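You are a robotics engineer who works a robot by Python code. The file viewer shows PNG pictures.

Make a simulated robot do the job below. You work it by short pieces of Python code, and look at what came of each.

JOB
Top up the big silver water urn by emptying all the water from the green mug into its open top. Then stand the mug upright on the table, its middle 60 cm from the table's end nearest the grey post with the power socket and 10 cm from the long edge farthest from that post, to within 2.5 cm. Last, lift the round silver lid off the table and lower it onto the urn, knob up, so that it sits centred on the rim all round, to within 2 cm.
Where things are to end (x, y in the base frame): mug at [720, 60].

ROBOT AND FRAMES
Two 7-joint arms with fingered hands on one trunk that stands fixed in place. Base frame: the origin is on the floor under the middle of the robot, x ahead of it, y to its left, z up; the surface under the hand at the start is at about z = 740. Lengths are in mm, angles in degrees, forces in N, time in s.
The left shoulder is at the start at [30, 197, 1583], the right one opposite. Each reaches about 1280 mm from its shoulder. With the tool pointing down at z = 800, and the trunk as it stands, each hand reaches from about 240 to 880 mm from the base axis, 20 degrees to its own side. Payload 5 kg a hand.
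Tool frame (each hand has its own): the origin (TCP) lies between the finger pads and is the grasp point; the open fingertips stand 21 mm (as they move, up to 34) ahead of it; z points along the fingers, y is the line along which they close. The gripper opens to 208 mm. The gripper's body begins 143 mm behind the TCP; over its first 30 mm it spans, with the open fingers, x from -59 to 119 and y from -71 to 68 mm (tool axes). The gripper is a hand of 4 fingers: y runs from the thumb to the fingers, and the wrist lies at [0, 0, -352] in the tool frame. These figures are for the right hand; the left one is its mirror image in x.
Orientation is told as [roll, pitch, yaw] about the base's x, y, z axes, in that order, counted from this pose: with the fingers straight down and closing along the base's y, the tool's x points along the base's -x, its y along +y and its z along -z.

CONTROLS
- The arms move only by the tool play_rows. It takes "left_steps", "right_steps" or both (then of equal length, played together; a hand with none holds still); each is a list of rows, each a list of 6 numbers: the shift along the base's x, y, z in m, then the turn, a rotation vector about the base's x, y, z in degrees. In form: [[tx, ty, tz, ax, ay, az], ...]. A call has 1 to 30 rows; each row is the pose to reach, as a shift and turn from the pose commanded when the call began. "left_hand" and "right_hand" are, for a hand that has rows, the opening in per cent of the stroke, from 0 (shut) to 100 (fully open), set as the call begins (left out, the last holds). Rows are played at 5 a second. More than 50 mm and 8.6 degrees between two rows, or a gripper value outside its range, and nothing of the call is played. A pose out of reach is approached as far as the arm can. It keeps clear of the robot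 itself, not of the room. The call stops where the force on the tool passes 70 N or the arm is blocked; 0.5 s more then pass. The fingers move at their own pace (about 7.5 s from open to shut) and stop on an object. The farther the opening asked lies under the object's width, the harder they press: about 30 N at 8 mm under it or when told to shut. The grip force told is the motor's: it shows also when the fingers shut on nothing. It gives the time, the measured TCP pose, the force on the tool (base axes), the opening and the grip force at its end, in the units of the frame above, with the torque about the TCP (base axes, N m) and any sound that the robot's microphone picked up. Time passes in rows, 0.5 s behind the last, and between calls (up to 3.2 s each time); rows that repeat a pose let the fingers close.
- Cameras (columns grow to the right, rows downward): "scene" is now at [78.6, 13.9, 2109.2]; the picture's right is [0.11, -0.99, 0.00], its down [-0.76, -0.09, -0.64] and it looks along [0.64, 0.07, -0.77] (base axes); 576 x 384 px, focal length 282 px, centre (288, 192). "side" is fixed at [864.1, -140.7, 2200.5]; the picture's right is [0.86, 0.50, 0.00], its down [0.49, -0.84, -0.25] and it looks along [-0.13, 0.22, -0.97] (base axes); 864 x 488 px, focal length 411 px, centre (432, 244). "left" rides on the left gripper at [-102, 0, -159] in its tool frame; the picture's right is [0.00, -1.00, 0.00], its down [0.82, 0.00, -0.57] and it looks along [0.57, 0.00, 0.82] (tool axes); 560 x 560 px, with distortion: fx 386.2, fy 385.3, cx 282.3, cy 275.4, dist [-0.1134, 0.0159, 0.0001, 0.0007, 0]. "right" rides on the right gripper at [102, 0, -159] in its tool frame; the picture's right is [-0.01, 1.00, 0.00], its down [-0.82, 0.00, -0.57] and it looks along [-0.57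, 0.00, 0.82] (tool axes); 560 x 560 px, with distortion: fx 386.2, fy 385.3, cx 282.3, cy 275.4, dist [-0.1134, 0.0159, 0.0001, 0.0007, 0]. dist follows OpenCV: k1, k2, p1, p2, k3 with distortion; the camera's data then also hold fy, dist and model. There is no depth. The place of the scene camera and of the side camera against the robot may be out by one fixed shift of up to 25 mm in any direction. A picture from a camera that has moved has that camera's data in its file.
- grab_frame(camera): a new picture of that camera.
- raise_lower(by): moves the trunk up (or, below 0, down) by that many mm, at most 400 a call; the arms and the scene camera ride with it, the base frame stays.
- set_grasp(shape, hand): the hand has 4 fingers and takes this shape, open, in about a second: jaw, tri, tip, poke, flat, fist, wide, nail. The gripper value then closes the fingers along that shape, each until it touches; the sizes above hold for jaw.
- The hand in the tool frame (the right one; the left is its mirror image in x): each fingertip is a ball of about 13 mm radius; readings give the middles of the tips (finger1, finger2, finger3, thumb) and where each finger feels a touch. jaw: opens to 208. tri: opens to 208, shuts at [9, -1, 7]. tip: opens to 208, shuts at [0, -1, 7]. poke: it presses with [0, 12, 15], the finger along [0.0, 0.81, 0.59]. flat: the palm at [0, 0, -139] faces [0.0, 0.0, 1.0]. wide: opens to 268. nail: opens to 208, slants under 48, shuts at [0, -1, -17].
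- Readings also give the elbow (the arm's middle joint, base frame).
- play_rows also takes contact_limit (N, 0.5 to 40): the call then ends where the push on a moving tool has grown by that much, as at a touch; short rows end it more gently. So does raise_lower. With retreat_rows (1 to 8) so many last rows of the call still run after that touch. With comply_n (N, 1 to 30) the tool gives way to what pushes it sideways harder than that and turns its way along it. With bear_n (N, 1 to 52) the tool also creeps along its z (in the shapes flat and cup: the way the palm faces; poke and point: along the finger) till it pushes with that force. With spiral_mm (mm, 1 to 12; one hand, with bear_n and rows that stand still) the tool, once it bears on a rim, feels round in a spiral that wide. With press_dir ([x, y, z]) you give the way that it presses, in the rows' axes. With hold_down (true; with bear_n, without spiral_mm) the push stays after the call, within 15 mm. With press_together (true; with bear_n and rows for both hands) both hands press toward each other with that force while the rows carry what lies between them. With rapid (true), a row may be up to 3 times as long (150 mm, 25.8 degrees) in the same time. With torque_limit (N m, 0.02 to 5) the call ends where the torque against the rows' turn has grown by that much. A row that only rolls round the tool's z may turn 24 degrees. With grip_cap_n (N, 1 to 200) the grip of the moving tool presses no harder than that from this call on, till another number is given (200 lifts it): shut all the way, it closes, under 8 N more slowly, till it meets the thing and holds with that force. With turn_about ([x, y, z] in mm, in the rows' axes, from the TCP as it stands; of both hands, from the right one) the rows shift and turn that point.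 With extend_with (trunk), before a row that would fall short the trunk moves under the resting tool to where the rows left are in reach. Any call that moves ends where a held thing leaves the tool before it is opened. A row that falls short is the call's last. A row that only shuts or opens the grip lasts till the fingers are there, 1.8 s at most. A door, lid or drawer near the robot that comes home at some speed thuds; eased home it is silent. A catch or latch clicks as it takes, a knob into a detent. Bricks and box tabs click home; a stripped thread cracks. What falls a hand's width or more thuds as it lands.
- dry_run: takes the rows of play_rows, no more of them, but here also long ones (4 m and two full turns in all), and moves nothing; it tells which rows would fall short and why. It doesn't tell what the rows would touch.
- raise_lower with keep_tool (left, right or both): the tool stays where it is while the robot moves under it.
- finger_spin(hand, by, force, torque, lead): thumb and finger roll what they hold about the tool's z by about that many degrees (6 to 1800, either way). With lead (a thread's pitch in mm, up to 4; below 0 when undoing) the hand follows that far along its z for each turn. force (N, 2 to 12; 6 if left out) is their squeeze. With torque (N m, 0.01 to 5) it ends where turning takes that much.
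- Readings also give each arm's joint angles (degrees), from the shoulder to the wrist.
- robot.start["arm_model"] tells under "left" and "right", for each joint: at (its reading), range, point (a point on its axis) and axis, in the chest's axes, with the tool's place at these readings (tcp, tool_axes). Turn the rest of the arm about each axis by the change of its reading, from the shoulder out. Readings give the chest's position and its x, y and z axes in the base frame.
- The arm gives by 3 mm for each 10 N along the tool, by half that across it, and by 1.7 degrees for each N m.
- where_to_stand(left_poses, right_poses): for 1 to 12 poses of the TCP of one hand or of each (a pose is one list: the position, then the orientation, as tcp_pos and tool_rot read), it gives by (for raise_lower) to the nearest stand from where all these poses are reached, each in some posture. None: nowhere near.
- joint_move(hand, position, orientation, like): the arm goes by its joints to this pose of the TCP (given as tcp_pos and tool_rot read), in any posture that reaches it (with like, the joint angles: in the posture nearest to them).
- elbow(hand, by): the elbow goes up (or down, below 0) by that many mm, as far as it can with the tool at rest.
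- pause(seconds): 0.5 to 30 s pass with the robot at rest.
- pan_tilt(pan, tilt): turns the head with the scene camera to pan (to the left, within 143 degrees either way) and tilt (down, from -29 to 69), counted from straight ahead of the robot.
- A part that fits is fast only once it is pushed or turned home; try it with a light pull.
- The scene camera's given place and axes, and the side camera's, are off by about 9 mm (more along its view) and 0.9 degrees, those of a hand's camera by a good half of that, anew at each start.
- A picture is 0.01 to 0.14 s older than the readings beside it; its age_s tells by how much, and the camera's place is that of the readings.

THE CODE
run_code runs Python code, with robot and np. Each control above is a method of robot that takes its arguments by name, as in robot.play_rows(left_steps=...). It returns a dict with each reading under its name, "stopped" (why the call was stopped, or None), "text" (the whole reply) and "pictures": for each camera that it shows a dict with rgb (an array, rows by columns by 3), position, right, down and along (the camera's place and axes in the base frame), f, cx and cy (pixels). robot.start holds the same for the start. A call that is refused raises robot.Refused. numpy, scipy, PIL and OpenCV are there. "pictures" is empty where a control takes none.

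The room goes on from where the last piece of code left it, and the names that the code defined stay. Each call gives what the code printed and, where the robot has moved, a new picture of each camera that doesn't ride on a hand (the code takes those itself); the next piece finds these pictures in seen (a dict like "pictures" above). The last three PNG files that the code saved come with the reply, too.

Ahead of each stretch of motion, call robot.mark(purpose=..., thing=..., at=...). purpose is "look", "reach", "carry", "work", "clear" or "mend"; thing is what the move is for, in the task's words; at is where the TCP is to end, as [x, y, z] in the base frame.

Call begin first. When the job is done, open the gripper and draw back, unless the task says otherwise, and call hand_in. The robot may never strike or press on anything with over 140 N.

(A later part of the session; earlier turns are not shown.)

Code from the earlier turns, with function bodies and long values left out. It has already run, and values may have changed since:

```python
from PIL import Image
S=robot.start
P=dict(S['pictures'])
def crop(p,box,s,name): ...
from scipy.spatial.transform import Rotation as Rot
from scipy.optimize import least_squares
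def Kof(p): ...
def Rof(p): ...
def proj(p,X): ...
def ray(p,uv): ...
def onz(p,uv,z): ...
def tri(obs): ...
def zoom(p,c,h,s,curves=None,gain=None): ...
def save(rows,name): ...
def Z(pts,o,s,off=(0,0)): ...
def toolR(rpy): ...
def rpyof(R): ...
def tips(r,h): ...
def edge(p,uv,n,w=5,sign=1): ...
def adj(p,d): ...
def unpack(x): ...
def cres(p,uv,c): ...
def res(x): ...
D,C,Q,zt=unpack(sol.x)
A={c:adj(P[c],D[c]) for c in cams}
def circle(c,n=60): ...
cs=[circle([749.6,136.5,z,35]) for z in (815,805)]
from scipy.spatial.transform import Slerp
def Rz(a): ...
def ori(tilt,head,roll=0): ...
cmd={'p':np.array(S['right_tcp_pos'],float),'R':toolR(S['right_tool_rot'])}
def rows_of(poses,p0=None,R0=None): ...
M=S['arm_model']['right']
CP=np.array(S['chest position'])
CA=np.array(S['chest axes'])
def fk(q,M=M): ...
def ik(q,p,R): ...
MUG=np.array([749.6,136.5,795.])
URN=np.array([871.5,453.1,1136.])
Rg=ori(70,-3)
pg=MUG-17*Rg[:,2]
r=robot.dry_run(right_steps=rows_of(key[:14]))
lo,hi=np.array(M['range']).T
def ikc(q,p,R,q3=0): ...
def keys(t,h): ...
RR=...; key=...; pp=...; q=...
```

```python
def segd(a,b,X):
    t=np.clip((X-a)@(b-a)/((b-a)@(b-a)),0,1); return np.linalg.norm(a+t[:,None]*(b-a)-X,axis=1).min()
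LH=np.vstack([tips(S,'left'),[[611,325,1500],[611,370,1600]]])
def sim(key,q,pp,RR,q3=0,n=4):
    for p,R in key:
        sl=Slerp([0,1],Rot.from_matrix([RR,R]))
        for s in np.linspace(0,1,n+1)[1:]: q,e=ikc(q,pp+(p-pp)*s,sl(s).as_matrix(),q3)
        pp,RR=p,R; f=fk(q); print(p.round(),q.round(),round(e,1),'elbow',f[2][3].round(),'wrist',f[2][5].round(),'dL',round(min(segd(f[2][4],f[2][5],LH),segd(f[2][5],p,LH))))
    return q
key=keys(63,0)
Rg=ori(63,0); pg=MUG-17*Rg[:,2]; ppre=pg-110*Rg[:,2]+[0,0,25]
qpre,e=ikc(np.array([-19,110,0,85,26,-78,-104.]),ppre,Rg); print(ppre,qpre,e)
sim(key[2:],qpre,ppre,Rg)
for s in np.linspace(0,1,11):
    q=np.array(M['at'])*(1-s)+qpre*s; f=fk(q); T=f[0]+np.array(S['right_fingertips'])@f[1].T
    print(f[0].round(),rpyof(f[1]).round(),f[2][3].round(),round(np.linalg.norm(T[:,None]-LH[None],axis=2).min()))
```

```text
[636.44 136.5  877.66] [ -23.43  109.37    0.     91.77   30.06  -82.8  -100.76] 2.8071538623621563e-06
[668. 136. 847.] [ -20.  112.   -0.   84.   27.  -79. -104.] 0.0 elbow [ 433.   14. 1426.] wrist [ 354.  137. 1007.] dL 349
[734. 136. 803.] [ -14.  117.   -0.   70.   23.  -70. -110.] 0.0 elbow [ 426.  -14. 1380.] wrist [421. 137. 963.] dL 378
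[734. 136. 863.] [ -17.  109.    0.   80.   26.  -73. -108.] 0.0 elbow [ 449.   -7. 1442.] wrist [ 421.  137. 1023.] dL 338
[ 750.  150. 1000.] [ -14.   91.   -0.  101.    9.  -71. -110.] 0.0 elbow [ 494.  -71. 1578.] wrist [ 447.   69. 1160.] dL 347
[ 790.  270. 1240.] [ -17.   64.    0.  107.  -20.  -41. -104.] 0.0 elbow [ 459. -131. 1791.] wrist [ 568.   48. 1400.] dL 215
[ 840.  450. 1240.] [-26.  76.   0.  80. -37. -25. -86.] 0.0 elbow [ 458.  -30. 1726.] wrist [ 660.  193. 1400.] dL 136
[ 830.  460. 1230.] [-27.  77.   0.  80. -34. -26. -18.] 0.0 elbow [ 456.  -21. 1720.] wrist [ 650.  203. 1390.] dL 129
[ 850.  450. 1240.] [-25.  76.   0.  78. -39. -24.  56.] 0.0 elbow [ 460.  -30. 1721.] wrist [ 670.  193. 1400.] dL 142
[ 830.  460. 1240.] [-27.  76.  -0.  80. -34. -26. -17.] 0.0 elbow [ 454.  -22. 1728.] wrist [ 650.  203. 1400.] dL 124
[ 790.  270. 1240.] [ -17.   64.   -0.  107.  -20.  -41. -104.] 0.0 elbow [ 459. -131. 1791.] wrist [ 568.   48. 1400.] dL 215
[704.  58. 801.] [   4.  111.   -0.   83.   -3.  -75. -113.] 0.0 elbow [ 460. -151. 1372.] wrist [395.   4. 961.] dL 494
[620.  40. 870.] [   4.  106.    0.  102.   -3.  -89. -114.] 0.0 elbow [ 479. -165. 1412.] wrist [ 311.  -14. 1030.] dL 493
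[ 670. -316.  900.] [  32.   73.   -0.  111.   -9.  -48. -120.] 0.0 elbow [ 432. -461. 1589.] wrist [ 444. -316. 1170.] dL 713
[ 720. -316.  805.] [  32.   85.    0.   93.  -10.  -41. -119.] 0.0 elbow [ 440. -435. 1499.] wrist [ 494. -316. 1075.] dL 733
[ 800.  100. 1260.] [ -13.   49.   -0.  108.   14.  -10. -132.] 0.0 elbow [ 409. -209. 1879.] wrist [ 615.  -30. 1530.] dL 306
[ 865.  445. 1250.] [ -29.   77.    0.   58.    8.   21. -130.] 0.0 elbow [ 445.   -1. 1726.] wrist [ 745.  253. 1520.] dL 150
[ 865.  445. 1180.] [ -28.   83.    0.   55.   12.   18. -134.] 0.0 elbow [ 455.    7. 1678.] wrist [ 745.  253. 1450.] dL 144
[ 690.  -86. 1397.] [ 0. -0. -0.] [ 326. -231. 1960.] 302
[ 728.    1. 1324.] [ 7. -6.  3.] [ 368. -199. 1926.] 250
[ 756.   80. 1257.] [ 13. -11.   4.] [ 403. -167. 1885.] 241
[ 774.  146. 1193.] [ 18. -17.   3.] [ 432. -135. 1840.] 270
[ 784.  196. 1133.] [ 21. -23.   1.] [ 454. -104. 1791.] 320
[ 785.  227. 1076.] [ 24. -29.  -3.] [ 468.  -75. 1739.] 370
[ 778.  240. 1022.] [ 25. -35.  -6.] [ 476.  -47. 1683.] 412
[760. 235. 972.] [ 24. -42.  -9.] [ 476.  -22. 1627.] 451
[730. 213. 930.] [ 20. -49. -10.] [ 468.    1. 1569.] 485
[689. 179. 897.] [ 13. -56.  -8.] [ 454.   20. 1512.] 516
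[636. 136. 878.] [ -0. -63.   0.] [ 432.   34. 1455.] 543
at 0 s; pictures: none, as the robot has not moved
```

```python
def ss(t): return t*t*(3-2*t)
def bez(cp,s):
    cp=[np.array(c,float) for c in cp]
    while len(cp)>1: cp=[a*(1-s)+b*s for a,b in zip(cp,cp[1:])]
    return cp[0]
def show(r):
    print('\n'.join(l for l in r['text'].split('\n') if not l.startswith(('left_','chest axes','head'))), '\nstopped:',r['stopped'])
def play(poses,**kw):
    global last
    r=robot.play_rows(right_steps=rows_of(poses),**kw); last=r
    if r['stopped'] is None: cmd['p'],cmd['R']=poses[-1][0].copy(),poses[-1][1].copy()
    else: cmd['p'],cmd['R']=np.array(r['right_tcp_pos'],float),toolR(r['right_tool_rot'])
    return r
def pic(c,r=None):
    p=(r['pictures'][c] if r and c in r['pictures'] else robot.grab_frame(camera=c)['pictures'][c]); q=adj(p,D[c]); q['raw']=p
    if c in('scene','side'): q['cx']-=.5;q['cy']-=.5
    return q
TG=62
Rg=ori(TG,0); pg=MUG-17*Rg[:,2]; ppre=pg-90*Rg[:,2]+[0,0,8]
qpre,e=ikc(qpre,ppre,Rg,-3)
q0=np.array(M['at']); q=q0.copy(); path=[]
for t in np.linspace(0,1,23)[1:]:
    s=ss(t); p=bez([cmd['p'],(690,20,1230),(610,136,940),ppre],s); qq=q0*(1-s)+qpre*s
    def f(x): y=qq.copy(); y[[0,1,3]]=x; return fk(y)[0]-p
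    qq[[0,1,3]]=least_squares(f,q[[0,1,3]]).x; q=qq; path.append((p,fk(q)[1]))
path[-1]=(ppre,Rg)
print(np.array([np.r_[p,rpyof(R)] for p,R in path]).round())
chk=robot.dry_run(right_steps=rows_of(path[1::2]+keys(TG,0)[3:]))['text']; print(chk)
mx=max(np.linalg.norm(a[0]-b[0]) for a,b in zip(path,path[1:])); print(mx)
if mx>49:
    q=q0.copy(); path=[]
    for t in np.linspace(0,1,28)[1:]:
        s=ss(t); p=bez([cmd['p'],(690,20,1230),(610,136,940),ppre],s); qq=q0*(1-s)+qpre*s
        qq[[0,1,3]]=least_squares(f,q[[0,1,3]]).x; q=qq; path.append((p,fk(q)[1]))
    path[-1]=(ppre,Rg)
if chk.startswith('every'):
    robot.mark(purpose='reach',thing='green mug',at=pg.tolist())
    r=play(path,right_hand=62); show(r); print(r['pictures'].keys(), cmd['p'])
    H1=pic('right',r)
    cs=[circle([749.6,136.5,840.5,37]),circle([749.6,136.5,744,36]),circle([749.6,136.5,795,38])]+[tips(r,'right')]
    save([[zoom(H1,(280,280),280,2,cs)]],'a.png')
```

```text
[[ 694.  -83. 1390.    0.   -0.    0.]
 [ 694.  -77. 1381.    2.   -1.    0.]
 [ 693.  -69. 1367.    4.   -2.   -0.]
 [ 692.  -57. 1347.    6.   -3.   -0.]
 [ 689.  -43. 1323.    9.   -4.   -1.]
 [ 686.  -27. 1293.   12.   -6.   -2.]
 [ 681.   -9. 1258.   15.   -8.   -3.]
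 [ 675.    9. 1220.   17.   -9.   -4.]
 [ 669.   28. 1180.   18.  -11.   -6.]
 [ 663.   47. 1137.   19.  -14.   -7.]
 [ 656.   65. 1094.   19.  -17.   -8.]
 [ 650.   81. 1053.   19.  -20.   -8.]
 [ 646.   96. 1013.   17.  -24.   -8.]
 [ 643.  108.  978.   16.  -29.   -7.]
 [ 641.  118.  946.   13.  -34.   -6.]
 [ 642.  125.  919.   11.  -40.   -5.]
 [ 643.  131.  897.    8.  -45.   -3.]
 [ 646.  134.  880.    6.  -50.   -2.]
 [ 649.  136.  868.    3.  -55.   -1.]
 [ 652.  136.  860.    2.  -59.   -0.]
 [ 654.  136.  855.    0.  -61.   -0.]
 [ 655.  136.  853.    0.  -62.    0.]]
every row is in reach
right fingertips at the last pose, as now bent (base frame): [[754.0, 486.0, 1151.0], [769.0, 510.0, 1175.0], [784.0, 534.0, 1199.0], [967.0, 384.0, 1177.0]]
46.84689745348642
clock: 5.7
right_tcp_pos: [654.0, 137.0, 854.9]
right_tool_rot: [0.0, -62.0, 0.0]
right_force: [0.3, 0.6, 0.0]
right_moment: [0.0, 0.02, 0.0]
right_opening: 127.7
right_finger_force: 0.0
right_shape: jaw
right_fingertips: [[36.5, 77.1, 7.9], [-0.8, 76.7, 7.7], [-37.9, 77.3, 8.4], [0.3, -79.6, 5.7]]
right_joint angles: [-50.3, 115.4, -19.7, 88.2, 49.4, -61.6, -78.2]
right_elbow: [305.4, 179.3, 1463.5]
right joints allow a turn about the tool's z of: [310.0, -100.0]
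trunk travel left (down, up): [-435.0, 55.0]
chest position: [5.0, 4.2, 1582.7] 
stopped: None
dict_keys([]) [655.12 136.5  853.23]
at 6 s; pictures: scene, side, a.png
```

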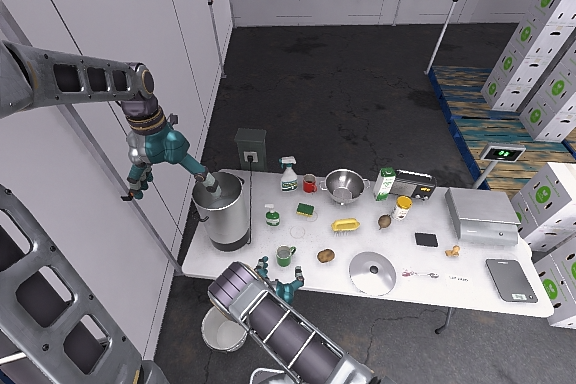

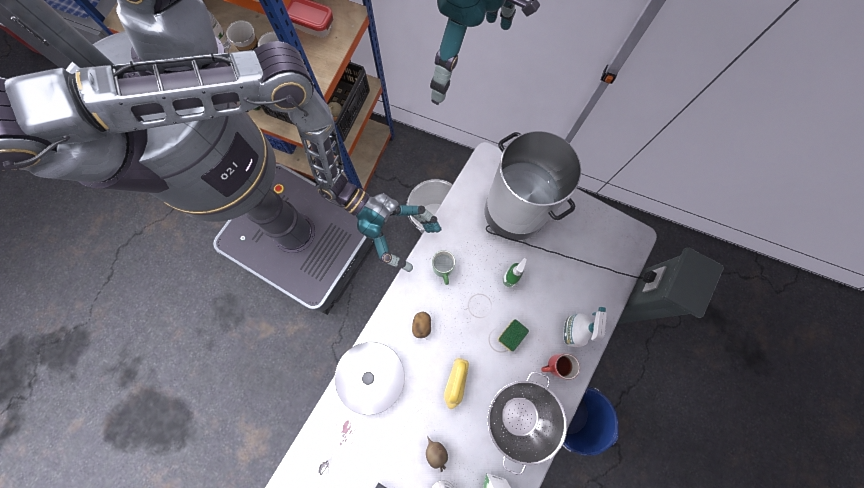

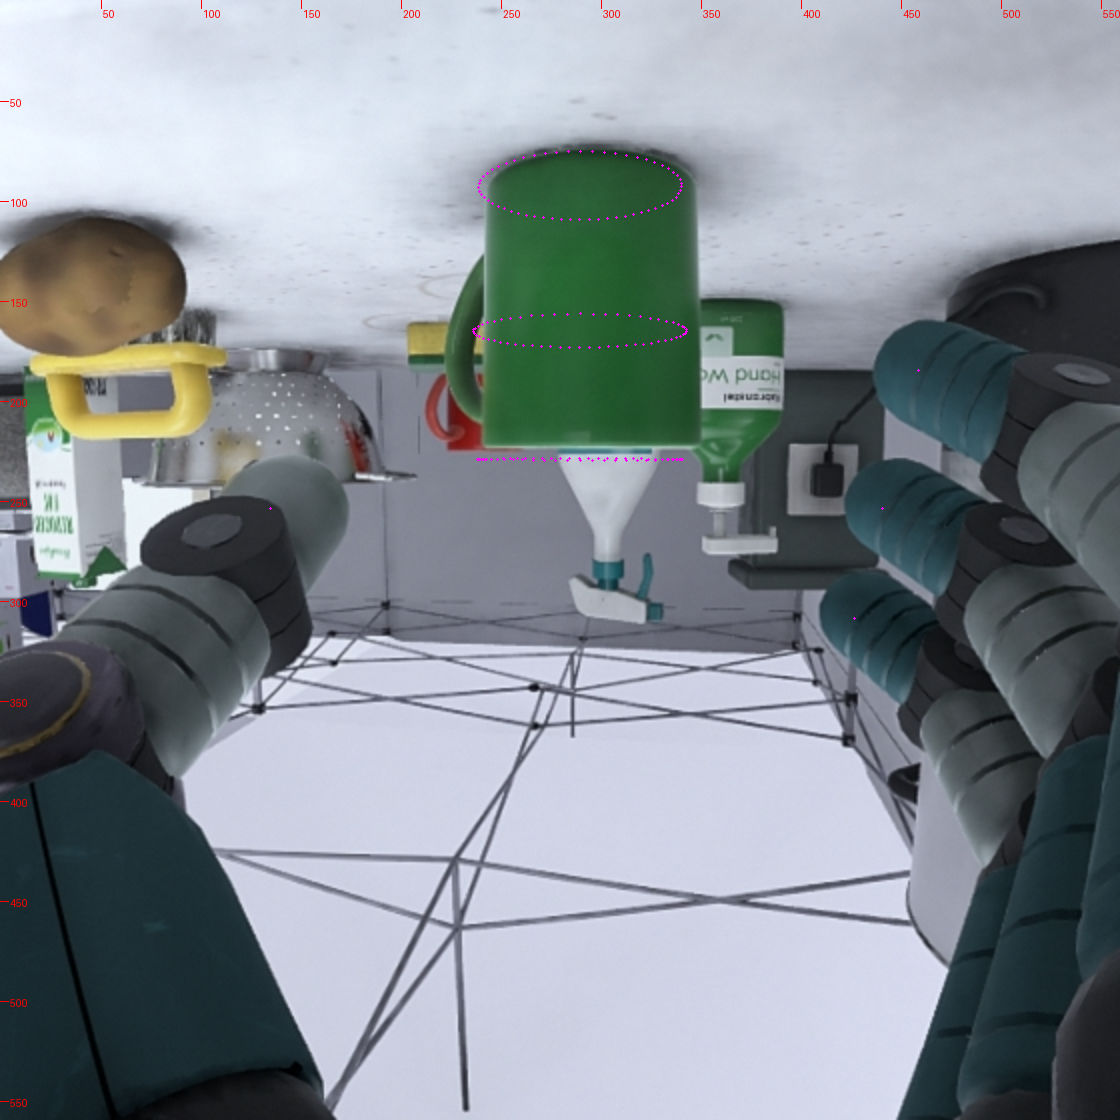

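```python
def line(p1,R1,n,p0=None,R0=None,ease=ss):
    p0=cmd['p'] if p0 is None else p0; R0=cmd['R'] if R0 is None else R0
    sl=Slerp([0,1],Rot.from_matrix([R0,R1]))
    return [(p0+(np.array(p1,float)-p0)*ease(t),sl(min(1,ease(t))).as_matrix()) for t in np.linspace(0,1,n+1)[1:]]
pg=np.array([752,136.7,792.5])-7*Rg[:,2]
path=line(pg,Rg,8)
chk=robot.dry_run(right_steps=rows_of(path))['text']; print(chk)
if chk.startswith('every'):
    robot.mark(purpose='reach',thing='green mug',at=pg.tolist())
    r=play(path,right_hand=46); show(r)
    if r['stopped'] is None and np.linalg.norm(np.array(r['right_tcp_pos'])-pg)<4 and np.linalg.norm(r['right_force'])<4:
        r=play([(pg,Rg)]*2,right_hand=0); show(r)
    H2=pic('right'); sd_=pic('side')
    cs=[circle([749.6,136.5,837,37])]
    save([[zoom(H2,(280,280),280,1.5),zoom(sd_,(430,255),60,7,cs)]],'a.png')
```

```text
every row is in reach
right fingertips at the last pose, as now bent (base frame): [[735.0, 213.0, 761.0], [752.0, 213.0, 794.0], [769.0, 213.0, 827.0], [750.0, 56.0, 795.0]]
clock: 7.9
right_tcp_pos: [746.7, 137.0, 798.2]
right_tool_rot: [-0.2, -62.1, 0.0]
right_force: [-1.0, 0.3, 0.2]
right_moment: [-0.02, 0.0, 0.02]
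right_opening: 95.6
right_finger_force: 0.0
right_shape: jaw
right_fingertips: [[37.7, 60.5, 7.6], [0.1, 61.1, 8.4], [-36.5, 60.7, 7.8], [-0.7, -62.8, 5.6]]
right_joint angles: [-28.7, 117.8, -13.7, 68.9, 37.5, -61.7, -96.6]
right_elbow: [391.0, 64.5, 1403.5]
right joints allow a turn about the tool's z of: [290.0, -70.0]
trunk travel left (down, up): [-435.0, 55.0]
chest position: [5.0, 4.7, 1581.3] 
stopped: None
clock: 10.0
right_tcp_pos: [745.9, 136.6, 797.6]
right_tool_rot: [0.2, -62.0, -0.2]
right_force: [0.2, -1.2, 0.6]
right_mean force: [0.4, 0.0, 0.03]
right_moment: [0.04, 0.09, -0.03]
right_opening: 70.1
right_finger_force: 29.3
right_shape: jaw
right_fingertips: [[36.8, 47.7, 8.4], [-0.2, 48.5, 8.3], [-37.1, 45.0, 8.1], [0.7, -49.2, 5.1]]
right_touch: [[35.0, 37.8, 13.1], [-0.1, 39.1, 7.6], [-35.5, 36.2, 4.1], [-0.3, -37.2, 5.2]]
right_joint angles: [-28.6, 117.7, -13.8, 69.1, 37.2, -61.5, -96.3]
right_elbow: [390.8, 62.0, 1402.5]
right joints allow a turn about the tool's z of: [290.0, -70.0]
trunk travel left (down, up): [-435.0, 55.0]
chest position: [5.2, 4.5, 1581.3] 
stopped: None
at 10 s; pictures: scene, side, a.png
```

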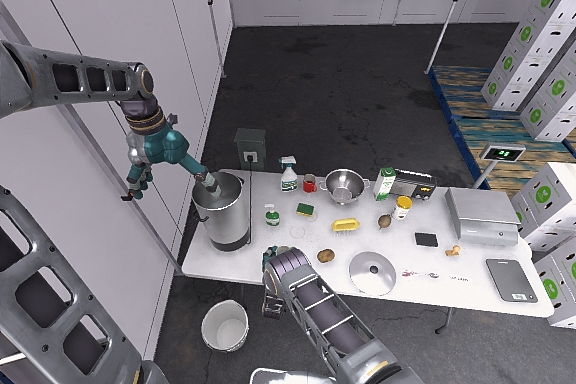

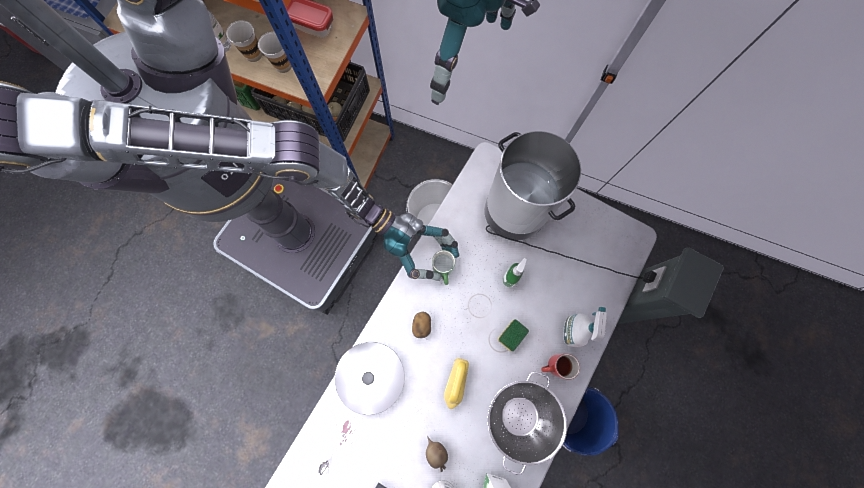

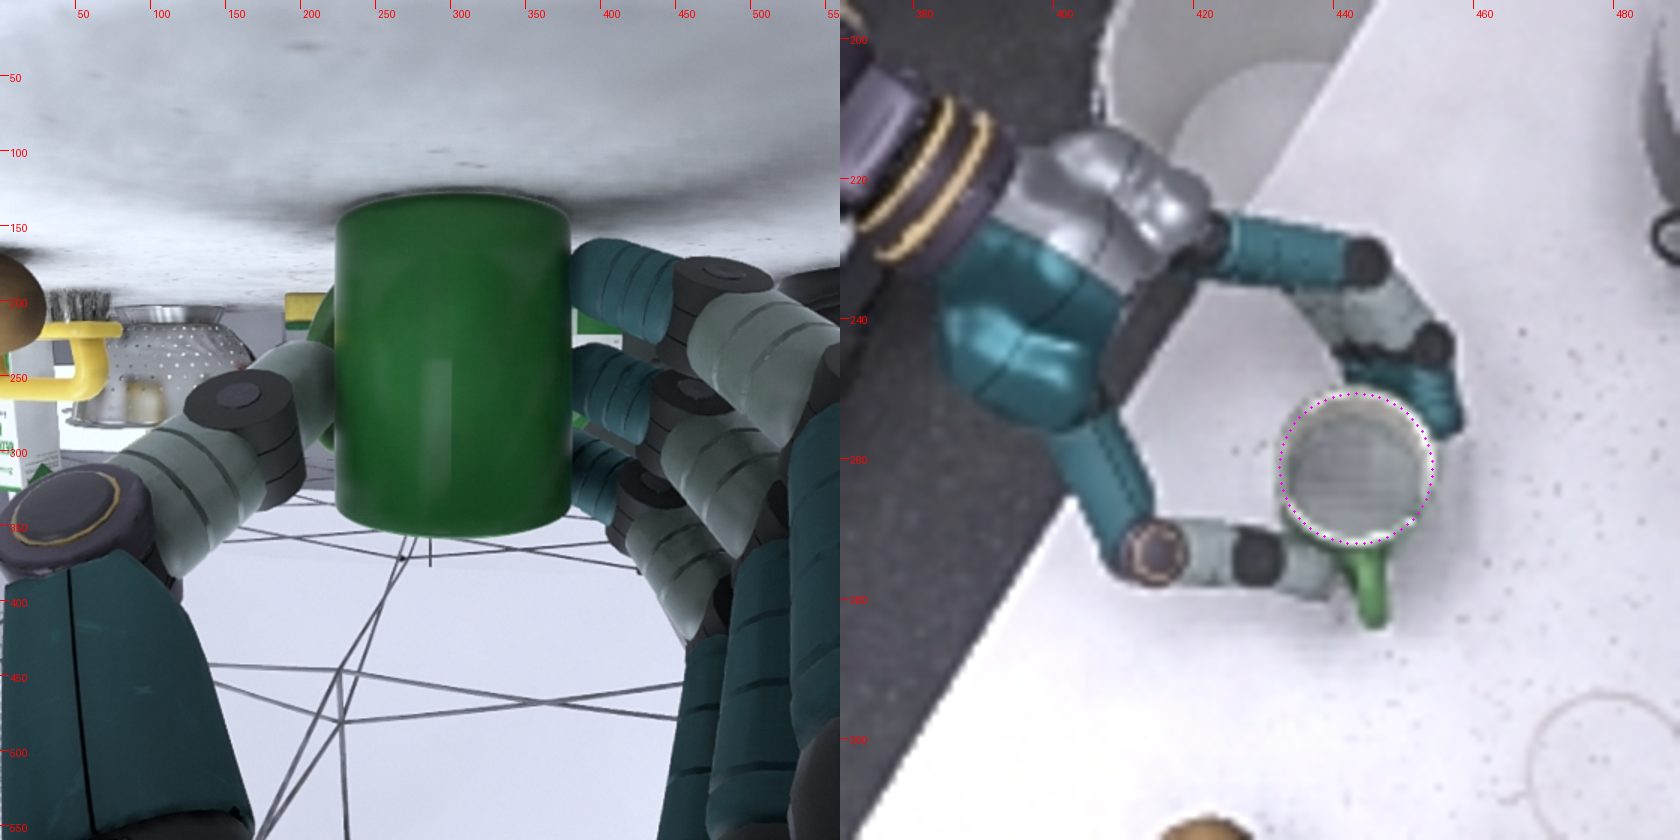

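```python
pG=np.array(last['right_tcp_pos']); RG=Rg.copy()
print('knuckles',(tri([(sd_,(414.5,273.4)),(H2,(50,350))])[0]-pG)@RG,(onz(sd_,[(414.5,273.4),(429,274)],828)-pG)@RG,(onz(sd_,[(444.5,232)],862)-pG)@RG)
mug_t=(np.array([749.6,137.5,740])-pG)@RG; up_t=np.array([0,0,1.])@RG; MH=97
print(mug_t,up_t)
def chain(pts_,r,n=6): return [np.r_[np.array(a)*(1-s)+np.array(b)*s,r] for a,b in zip(pts_,pts_[1:]) for s in np.linspace(0,1,n)]
sph=chain([(0,-49,5),(0,-76,-20),(0,-102,-72),(0,-45,-145)],19)
for x in(-37,0,37): sph+=chain([(x,48,8),(x,74,-12),(x,88,-65),(x,40,-135)],16)
sph+=[np.r_[0,0,-185,75],np.r_[0,0,-250,45],np.r_[0,0,-300,45],np.r_[0,0,-352,50],np.r_[102,0,-159,25]]
sph=np.array(sph,float)
rim_t=(circle([749.6,137.5,740+MH,39],36)-pG)@RG; bot_t=(circle([749.6,137.5,740,39],36)-pG)@RG
hand_t=(np.array([[795,83,z] for z in(770,790,810)])-pG)@RG
msph=np.vstack([np.c_[rim_t,np.zeros(36)],np.c_[bot_t,np.zeros(36)],np.c_[hand_t,np.full(3,10)]])
def clear(p,R,sp):
    X=p+sp[:,:3]@R.T; rr=np.linalg.norm(X[:,:2]-URN[:2],axis=1)
    d=np.hypot(np.maximum(abs(rr-112)-4,0),np.maximum(X[:,2]-URN[2],0))-sp[:,3]
    dl=(np.linalg.norm(X[:,None]-LH[None],axis=2).min(1)-sp[:,3]-18).min()
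    return d.min(),dl
ALL=np.vstack([sph,msph]); HP=52
def pourpose(phi):
    R=ori(62+10*ss(np.clip((phi-80)/58,0,1)),HP,phi)
    Rl=ori(62,HP,8) if phi<8 else R
    a=Rl@up_t; dn=np.array([0,0,-1.]); dn=dn-a*(a@dn); dn/=np.linalg.norm(dn)
    lip_t=mug_t+up_t*MH+37*(dn@Rl); h=np.r_[a[:2],0]/np.linalg.norm(a[:2])
    L=URN-18*h; p=L-R@lip_t
    p[2]=np.interp(phi,[0,30,60,90,115,138],[1228,1226,1228,1236,1240,1234])
    return p,R,p+R@lip_t,np.degrees(np.arccos((R@up_t)[2].clip(-1,1)))
for phi in list(range(0,140,10))+[138]:
    p,R,L,t=pourpose(phi); print(phi,p.round(),L.round(),round(t),np.round(clear(p,R,ALL)))
pP,RP,_,_=pourpose(0)
carry=[]
for t in np.linspace(0,1,27)[1:]:
    s=ss(t); carry.append((bez([pg,pg+[0,0,200],(750,150,1230),(790,270,1265),pP],s),ori(62,HP*ss(np.clip((s-.08)/.92,0,1)))))
for p,R in carry: print(p.round(),np.round(clear(p,R,ALL)))
print(robot.dry_run(right_steps=rows_of(carry+[pourpose(a)[:2] for a in(40,80,110,138)]))['text'])
```

```text
knuckles [  4.74 -84.44 -66.72] [[  1.34 -83.78 -67.27]
 [-19.02 -60.54 -28.98]] [[-37.26  85.18 -67.11]]
[49.12  0.9  30.31] [-0.88  0.   -0.47]
0 [ 826.  483. 1228.] [ 858.  465. 1267.] 0 [37. 33.]
10 [ 823.  489. 1227.] [ 858.  465. 1261.] 9 [39. 27.]
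20 [ 821.  494. 1227.] [ 858.  465. 1253.] 18 [39. 23.]
30 [ 821.  499. 1226.] [ 859.  466. 1245.] 26 [37. 20.]
40 [ 821.  503. 1227.] [ 859.  466. 1238.] 35 [35. 16.]
50 [ 823.  506. 1227.] [ 860.  467. 1230.] 44 [32. 14.]
60 [ 825.  508. 1228.] [ 861.  468. 1223.] 52 [30. 12.]
70 [ 829.  510. 1231.] [ 861.  468. 1217.] 61 [26. 11.]
80 [ 834.  510. 1233.] [ 862.  469. 1212.] 69 [24. 11.]
90 [ 839.  509. 1236.] [ 863.  469. 1208.] 78 [23. 15.]
100 [ 845.  507. 1238.] [ 865.  470. 1202.] 86 [22. 26.]
110 [ 851.  503. 1239.] [ 866.  470. 1198.] 96 [24. 41.]
120 [ 857.  497. 1239.] [ 867.  471. 1192.] 105 [26. 58.]
130 [ 862.  491. 1236.] [ 869.  471. 1185.] 113 [30. 73.]
138 [ 866.  487. 1234.] [ 870.  471. 1181.] 119 [36. 81.]
[746. 137. 799.] [138. 475.]
[746. 137. 809.] [138. 466.]
[746. 137. 826.] [138. 452.]
[746. 137. 847.] [138. 433.]
[746. 138. 874.] [137. 409.]
[747. 139. 905.] [136. 384.]
[747. 141. 940.] [134. 357.]
[748. 145. 977.] [131. 331.]
[ 750.  150. 1015.] [128. 298.]
[ 752.  158. 1053.] [122. 266.]
[ 755.  168. 1089.] [115. 237.]
[ 759.  181. 1123.] [108. 209.]
[ 763.  197. 1153.] [105. 184.]
[ 769.  216. 1179.] [100. 161.]
[ 774.  238. 1200.] [ 78. 140.]
[ 781.  263. 1216.] [ 56. 121.]
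[ 787.  291. 1227.] [ 41. 103.]
[ 794.  319. 1234.] [41. 88.]
[ 800.  349. 1238.] [45. 76.]
[ 807.  378. 1239.] [45. 69.]
[ 812.  406. 1238.] [44. 66.]
[ 817.  431. 1236.] [44. 62.]
[ 821.  452. 1233.] [44. 51.]
[ 824.  469. 1230.] [41. 43.]
[ 826.  479. 1229.] [38. 35.]
[ 826.  483. 1228.] [37. 33.]
every row is in reach
right fingertips at the last pose, as now bent (base frame): [[889.0, 500.0, 1290.0], [904.0, 477.0, 1265.0], [916.0, 456.0, 1236.0], [833.0, 504.0, 1203.0]]
at 10 s; pictures: scene, side
```

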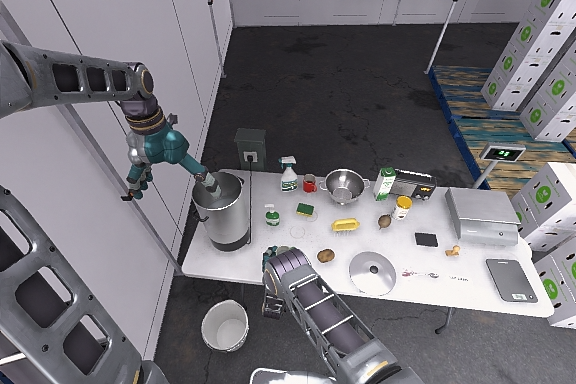

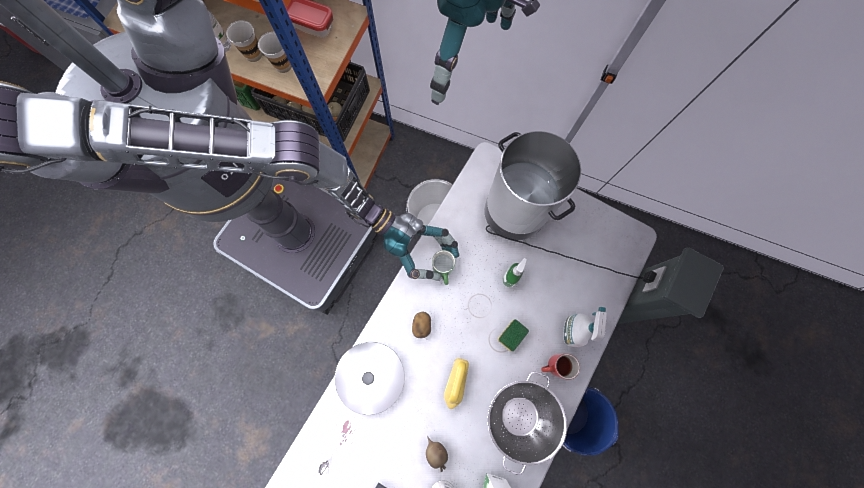

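```python
sph=chain([(0,-49,5),(0,-64,-25),(0,-87,-68),(0,-45,-145)],19)
for x in(-37,0,37): sph+=chain([(x,48,8),(x,74,-12),(x,88,-65),(x,40,-135)],16)
sph+=[np.r_[0,0,-185,75],np.r_[0,0,-250,45],np.r_[0,0,-300,45],np.r_[0,0,-352,50],np.r_[102,0,-159,25]]
sph=np.array(sph,float); ALL=np.vstack([sph,msph]); HP=66
def pourpose(phi):
    R=ori(62+10*ss(np.clip((phi-80)/58,0,1)),HP,phi)
    Rl=ori(62,HP,8) if phi<8 else R
    a=Rl@up_t; dn=np.array([0,0,-1.]); dn=dn-a*(a@dn); dn/=np.linalg.norm(dn)
    lip_t=mug_t+up_t*MH+37*(dn@Rl); h=np.r_[a[:2],0]/np.linalg.norm(a[:2])
    L=URN-15*h; p=L-R@lip_t
    p[2]=np.interp(phi,[0,30,60,90,115,138],[1222,1220,1221,1224,1226,1224])
    return p,R,p+R@lip_t,np.degrees(np.arccos((R@up_t)[2].clip(-1,1)))
pP,RP,_,_=pourpose(0)
carry=[]
for t in np.linspace(0,1,25)[1:]:
    s=ss(t); carry.append((bez([pg,pg+[0,0,200],(750,150,1230),(790,270,1265),pP],s),ori(62,HP*ss(np.clip((s-.05)/.95,0,1)))))
cp=np.array([clear(*pourpose(a)[:2],ALL) for a in range(0,139,6)]).min(0); cc=np.array([clear(p,R,ALL) for p,R in carry]).min(0); print(cp,cc)
chk=robot.dry_run(right_steps=rows_of(carry+[pourpose(a)[:2] for a in(40,80,110,138)]))['text']; print(chk)
sim(carry[5::6]+[pourpose(a)[:2] for a in(70,138)],np.array(last['right_joint angles']),pg,Rg)
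if chk.startswith('every') and cp[0]>18 and cp[1]>40 and cc[0]>25:
    robot.mark(purpose='carry',thing='green mug',at=pP.tolist())
    r=play(carry); show(r)
    H3=pic('right'); sd_=pic('side'); sc_=pic('scene')
    pn,Rn=np.array(r['right_tcp_pos']),toolR(r['right_tool_rot'])
    cs=[pn+rim_t@Rn.T,circle([*URN,112])]
    save([[zoom(H2,(280,280),280,1.25),zoom(H3,(280,280),280,1.25,cs)],[zoom(sd_,(530,175),70,5,cs),zoom(sc_,(222,190),50,7,cs)]],'a.png')
```

```text
[20.93 80.02] [33.11 97.68]
every row is in reach
right fingertips at the last pose, as now bent (base frame): [[878.0, 500.0, 1280.0], [898.0, 482.0, 1255.0], [914.0, 464.0, 1226.0], [822.0, 490.0, 1193.0]]
[747. 140. 922.] [ -18.  101.    0.   89.   25.  -72. -108.] 0.0 elbow [ 468.  -14. 1507.] wrist [ 436.  128. 1088.] dL 315
[ 763.  196. 1153.] [ -16.   71.   -0.  112.   -3.  -57. -112.] 0.0 elbow [ 480. -117. 1733.] wrist [ 495.   39. 1318.] dL 292
[ 802.  357. 1236.] [-18.  69.   0.  91. -53. -30. -81.] 0.0 elbow [ 470. -109. 1757.] wrist [ 652.   84. 1401.] dL 196
[ 823.  470. 1222.] [-24.  79.   0.  73. -69. -26. -62.] 0.0 elbow [ 468.  -34. 1698.] wrist [ 697.  186. 1387.] dL 162
[ 819.  496. 1222.] [-26.  80.   0.  70. -68. -24.   9.] 0.0 elbow [ 463.  -16. 1691.] wrist [ 692.  212. 1387.] dL 144
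[ 859.  481. 1224.] [-21.  85.   0.  64. -66. -35.  73.] 0.0 elbow [ 480.  -35. 1639.] wrist [ 722.  175. 1333.] dL 204
clock: 15.9
right_tcp_pos: [822.5, 469.5, 1223.8]
right_tool_rot: [0.2, -61.9, 65.6]
right_force: [0.1, 0.7, -4.9]
right_moment: [-0.04, 0.0, -0.04]
right_opening: 69.6
right_finger_force: 29.7
right_shape: jaw
right_fingertips: [[36.8, 47.7, 8.4], [0.7, 50.1, 8.2], [-36.8, 46.0, 7.6], [0.7, -49.2, 5.1]]
right_touch: [[34.0, 38.2, 11.8], [0.2, 39.6, 7.9], [-35.3, 36.2, 3.9], [0.1, -37.5, 4.9]]
right_joint angles: [-30.9, 77.9, -11.3, 74.8, -63.5, -32.7, -57.0]
right_elbow: [443.3, 5.5, 1722.1]
right joints allow a turn about the tool's z of: [360.0, -160.0]
trunk travel left (down, up): [-435.0, 55.0]
chest position: [7.2, 5.6, 1581.4] 
stopped: None
at 16 s; pictures: scene, side, a.png
```

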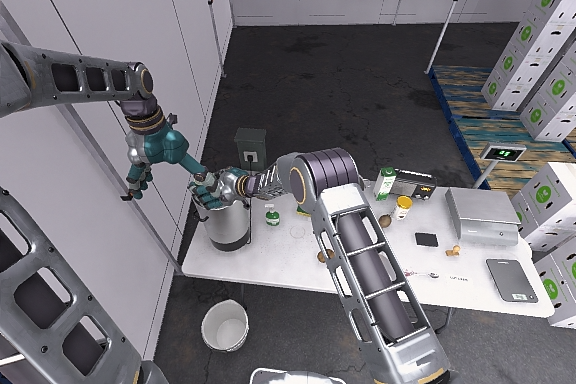

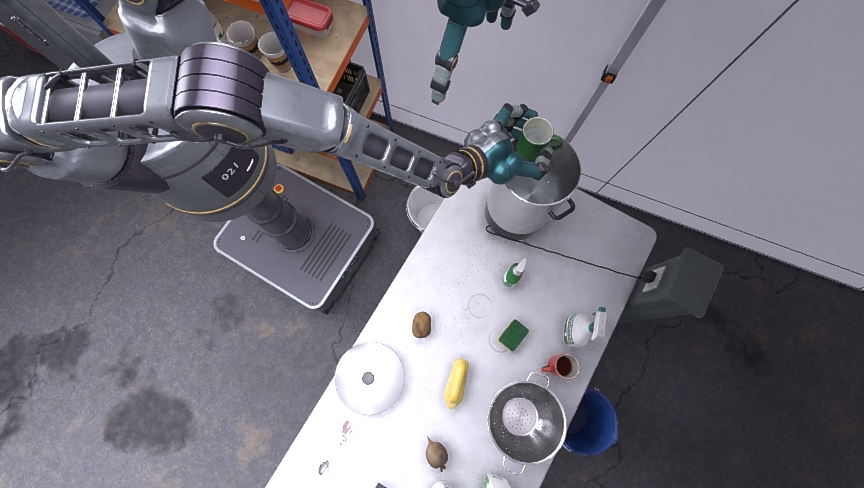

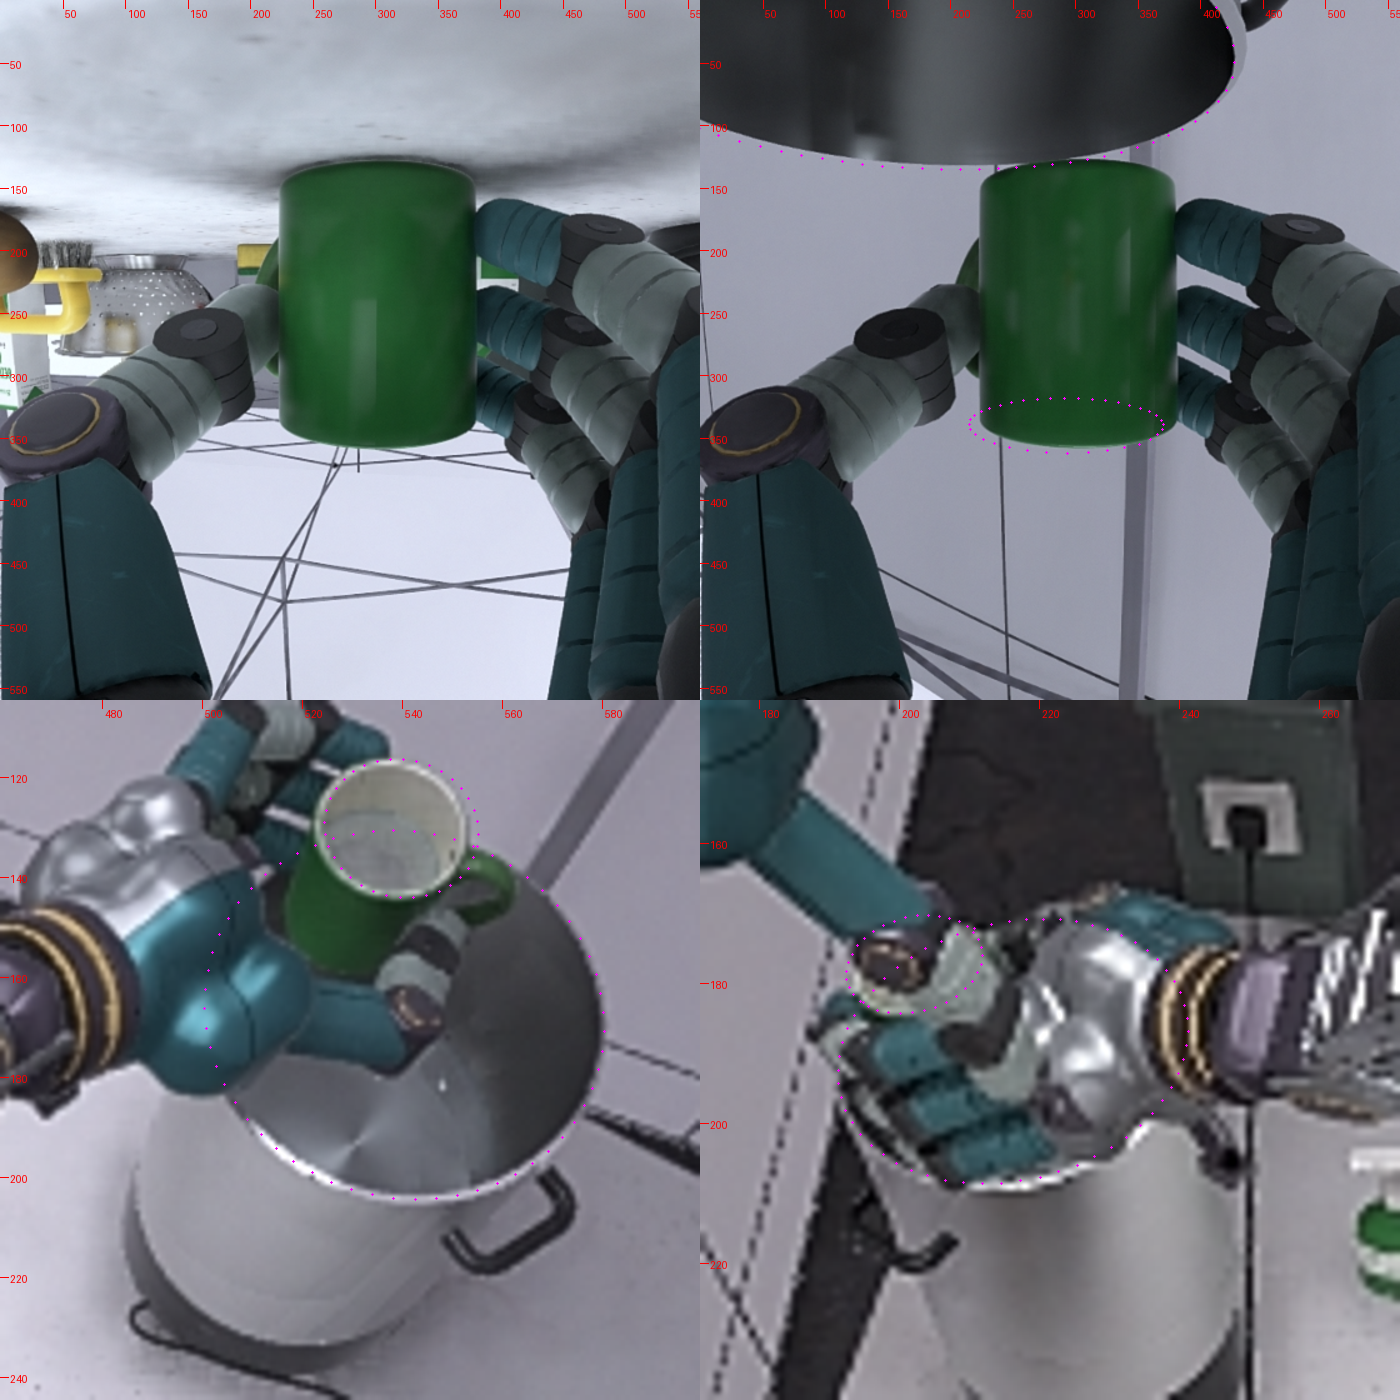

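```python
r3=last; SD3=sd_
ang=np.r_[4,11,19,27,35,42,48,np.linspace(52,108,18),113,120,127,134,138]
path=[pourpose(a)[:2] for a in ang]
chk=robot.dry_run(right_steps=rows_of(path))['text']; print(chk)
if chk.startswith('every'):
    robot.mark(purpose='work',thing='empty the water from the green mug into the urn',at=path[-1][0].tolist())
    r=play(path); show(r); r4=r
    H4=pic('right'); sd_=pic('side'); SD4=sd_
    pn,Rn=np.array(r['right_tcp_pos']),toolR(r['right_tool_rot'])
    cs=[pn+rim_t@Rn.T,circle([*URN,112])]
    save([[zoom(H4,(280,280),280,1.5,cs),zoom(sd_,(530,175),70,6,cs)]],'a.png')
```

```text
every row is in reach
right fingertips at the last pose, as now bent (base frame): [[878.0, 500.0, 1280.0], [899.0, 482.0, 1255.0], [915.0, 464.0, 1227.0], [822.0, 490.0, 1193.0]]
clock: 22.7
right_tcp_pos: [858.6, 481.7, 1225.3]
right_tool_rot: [64.0, 44.9, -43.0]
right_force: [0.5, 0.5, -3.8]
right_moment: [-0.03, -0.02, -0.05]
right_opening: 69.6
right_finger_force: 30.2
right_shape: jaw
right_fingertips: [[36.9, 47.1, 8.4], [0.2, 48.5, 7.9], [-36.8, 46.0, 7.6], [0.7, -49.2, 5.1]]
right_touch: [[33.8, 38.1, 12.7], [-0.3, 39.0, 8.6], [-35.0, 36.2, 4.2], [-0.9, -37.0, 5.7]]
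right_joint angles: [-4.8, 87.9, 28.2, 66.9, -79.2, -18.5, 58.3]
right_elbow: [506.1, -133.4, 1586.0]
right joints allow a turn about the tool's z of: [110.0, -290.0]
trunk travel left (down, up): [-435.0, 55.0]
chest position: [7.3, 3.2, 1582.2] 
stopped: None
at 23 s; pictures: scene, side, a.png
```

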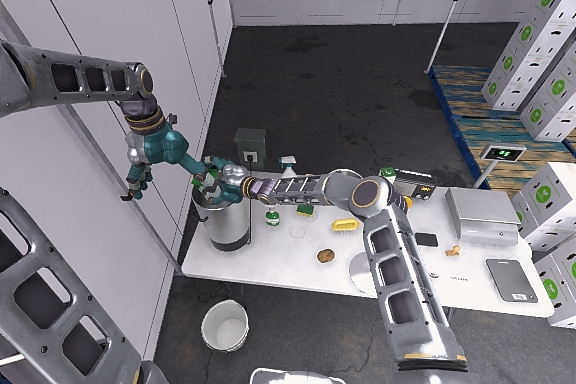

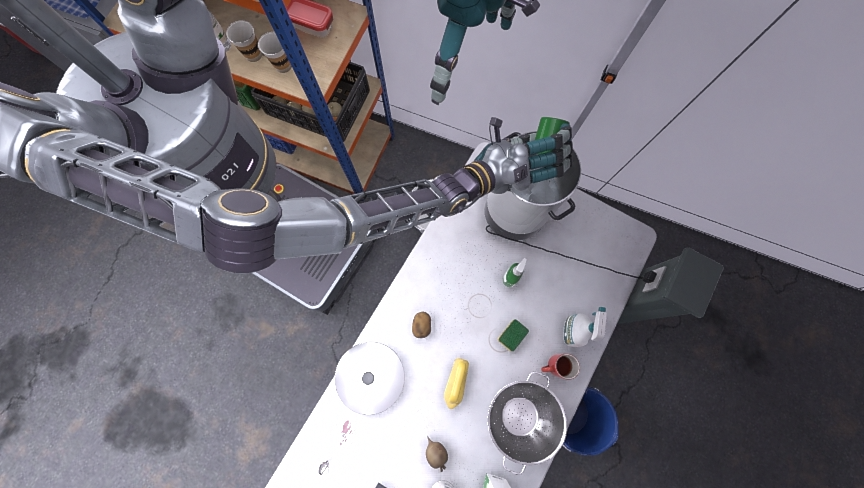

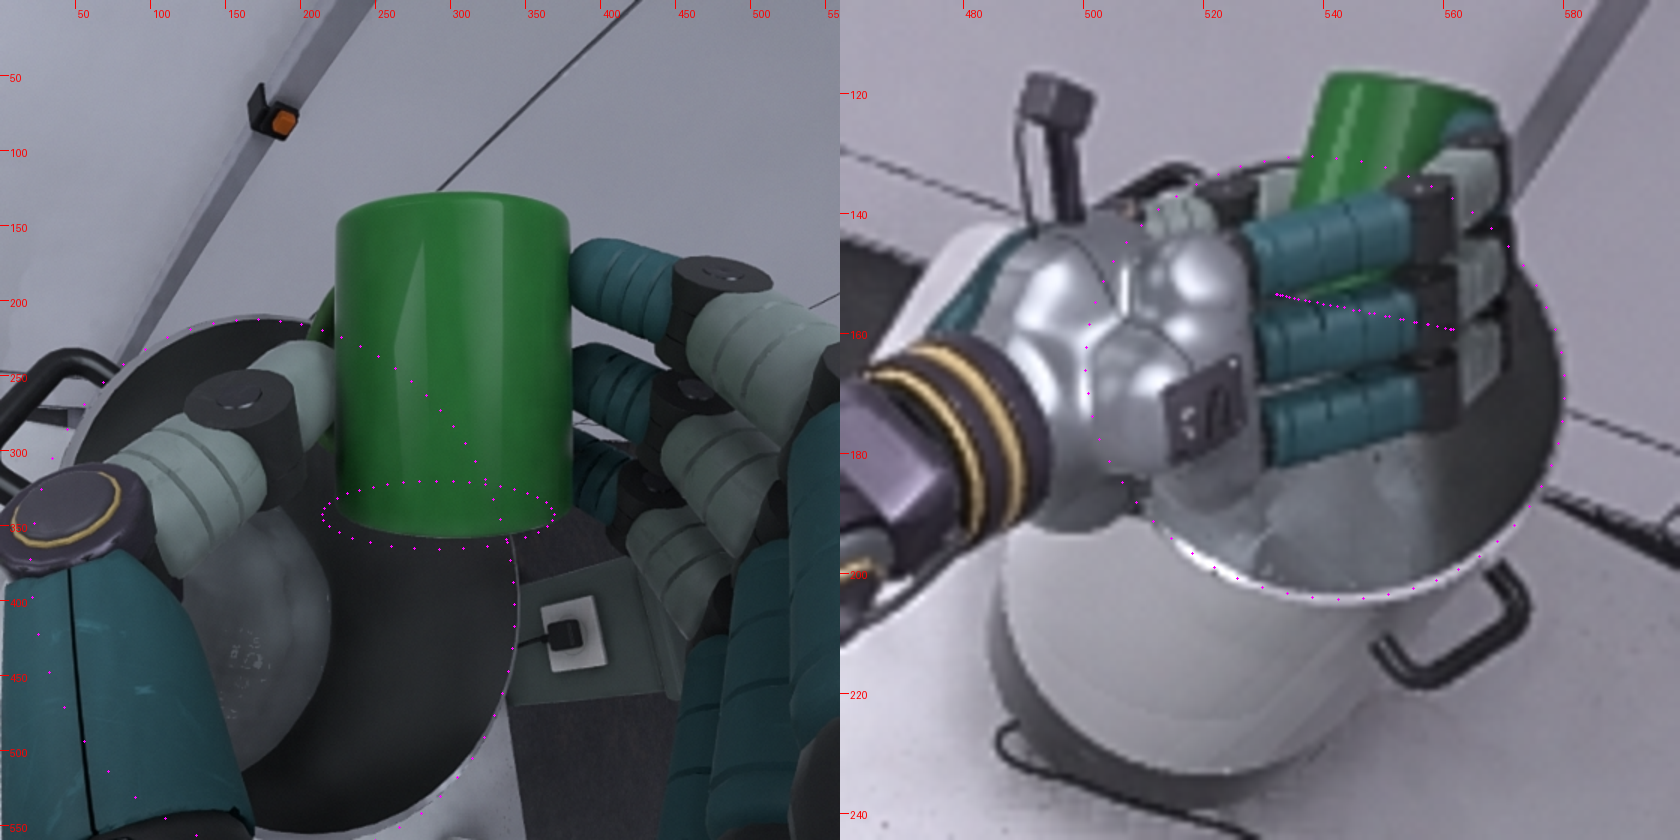

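```python
ang=np.r_[137.5,136,133,128,np.linspace(121,9,15),3,0]
path=[]
for a in ang:
    p,R=pourpose(a)[:2]; w=ss(np.clip((80-a)/80,0,1))
    path.append((p*(1-w)+np.array([820,440,1230.])*w,R))
print(np.array([clear(p,R,ALL) for p,R in path]).min(0))
robot.mark(purpose='work',thing='turn the emptied green mug upright over the urn',at=path[-1][0].tolist())
r=play(path); show(r); r5=r
H5=pic('right'); sd_=pic('side'); SD5=sd_
save([[zoom(SD3,(530,160),70,5),zoom(sd_,(530,160),70,5),zoom(H5,(280,280),280,1.25,[circle([*URN,112])])]],'a.png')
```

```text
[20.94 81.12]
clock: 27.8
right_tcp_pos: [817.5, 437.6, 1231.5]
right_tool_rot: [-0.1, -62.0, 66.1]
right_force: [0.0, 0.3, -3.2]
right_moment: [-0.01, 0.03, 0.0]
right_opening: 69.6
right_finger_force: 29.6
right_shape: jaw
right_fingertips: [[36.9, 47.1, 8.4], [-0.3, 50.0, 7.5], [-36.8, 46.0, 7.6], [0.7, -49.2, 5.1]]
right_touch: [[33.3, 38.2, 12.2], [0.4, 40.2, 7.2], [-35.2, 36.8, 4.3], [-0.5, -37.4, 5.4]]
right_joint angles: [-30.0, 75.2, -12.1, 79.4, -62.7, -34.9, -59.5]
right_elbow: [445.4, -9.1, 1734.7]
right joints allow a turn about the tool's z of: [360.0, -160.0]
trunk travel left (down, up): [-435.0, 55.0]
chest position: [6.8, 3.5, 1582.4] 
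stopped: None
at 28 s; pictures: scene, side
```

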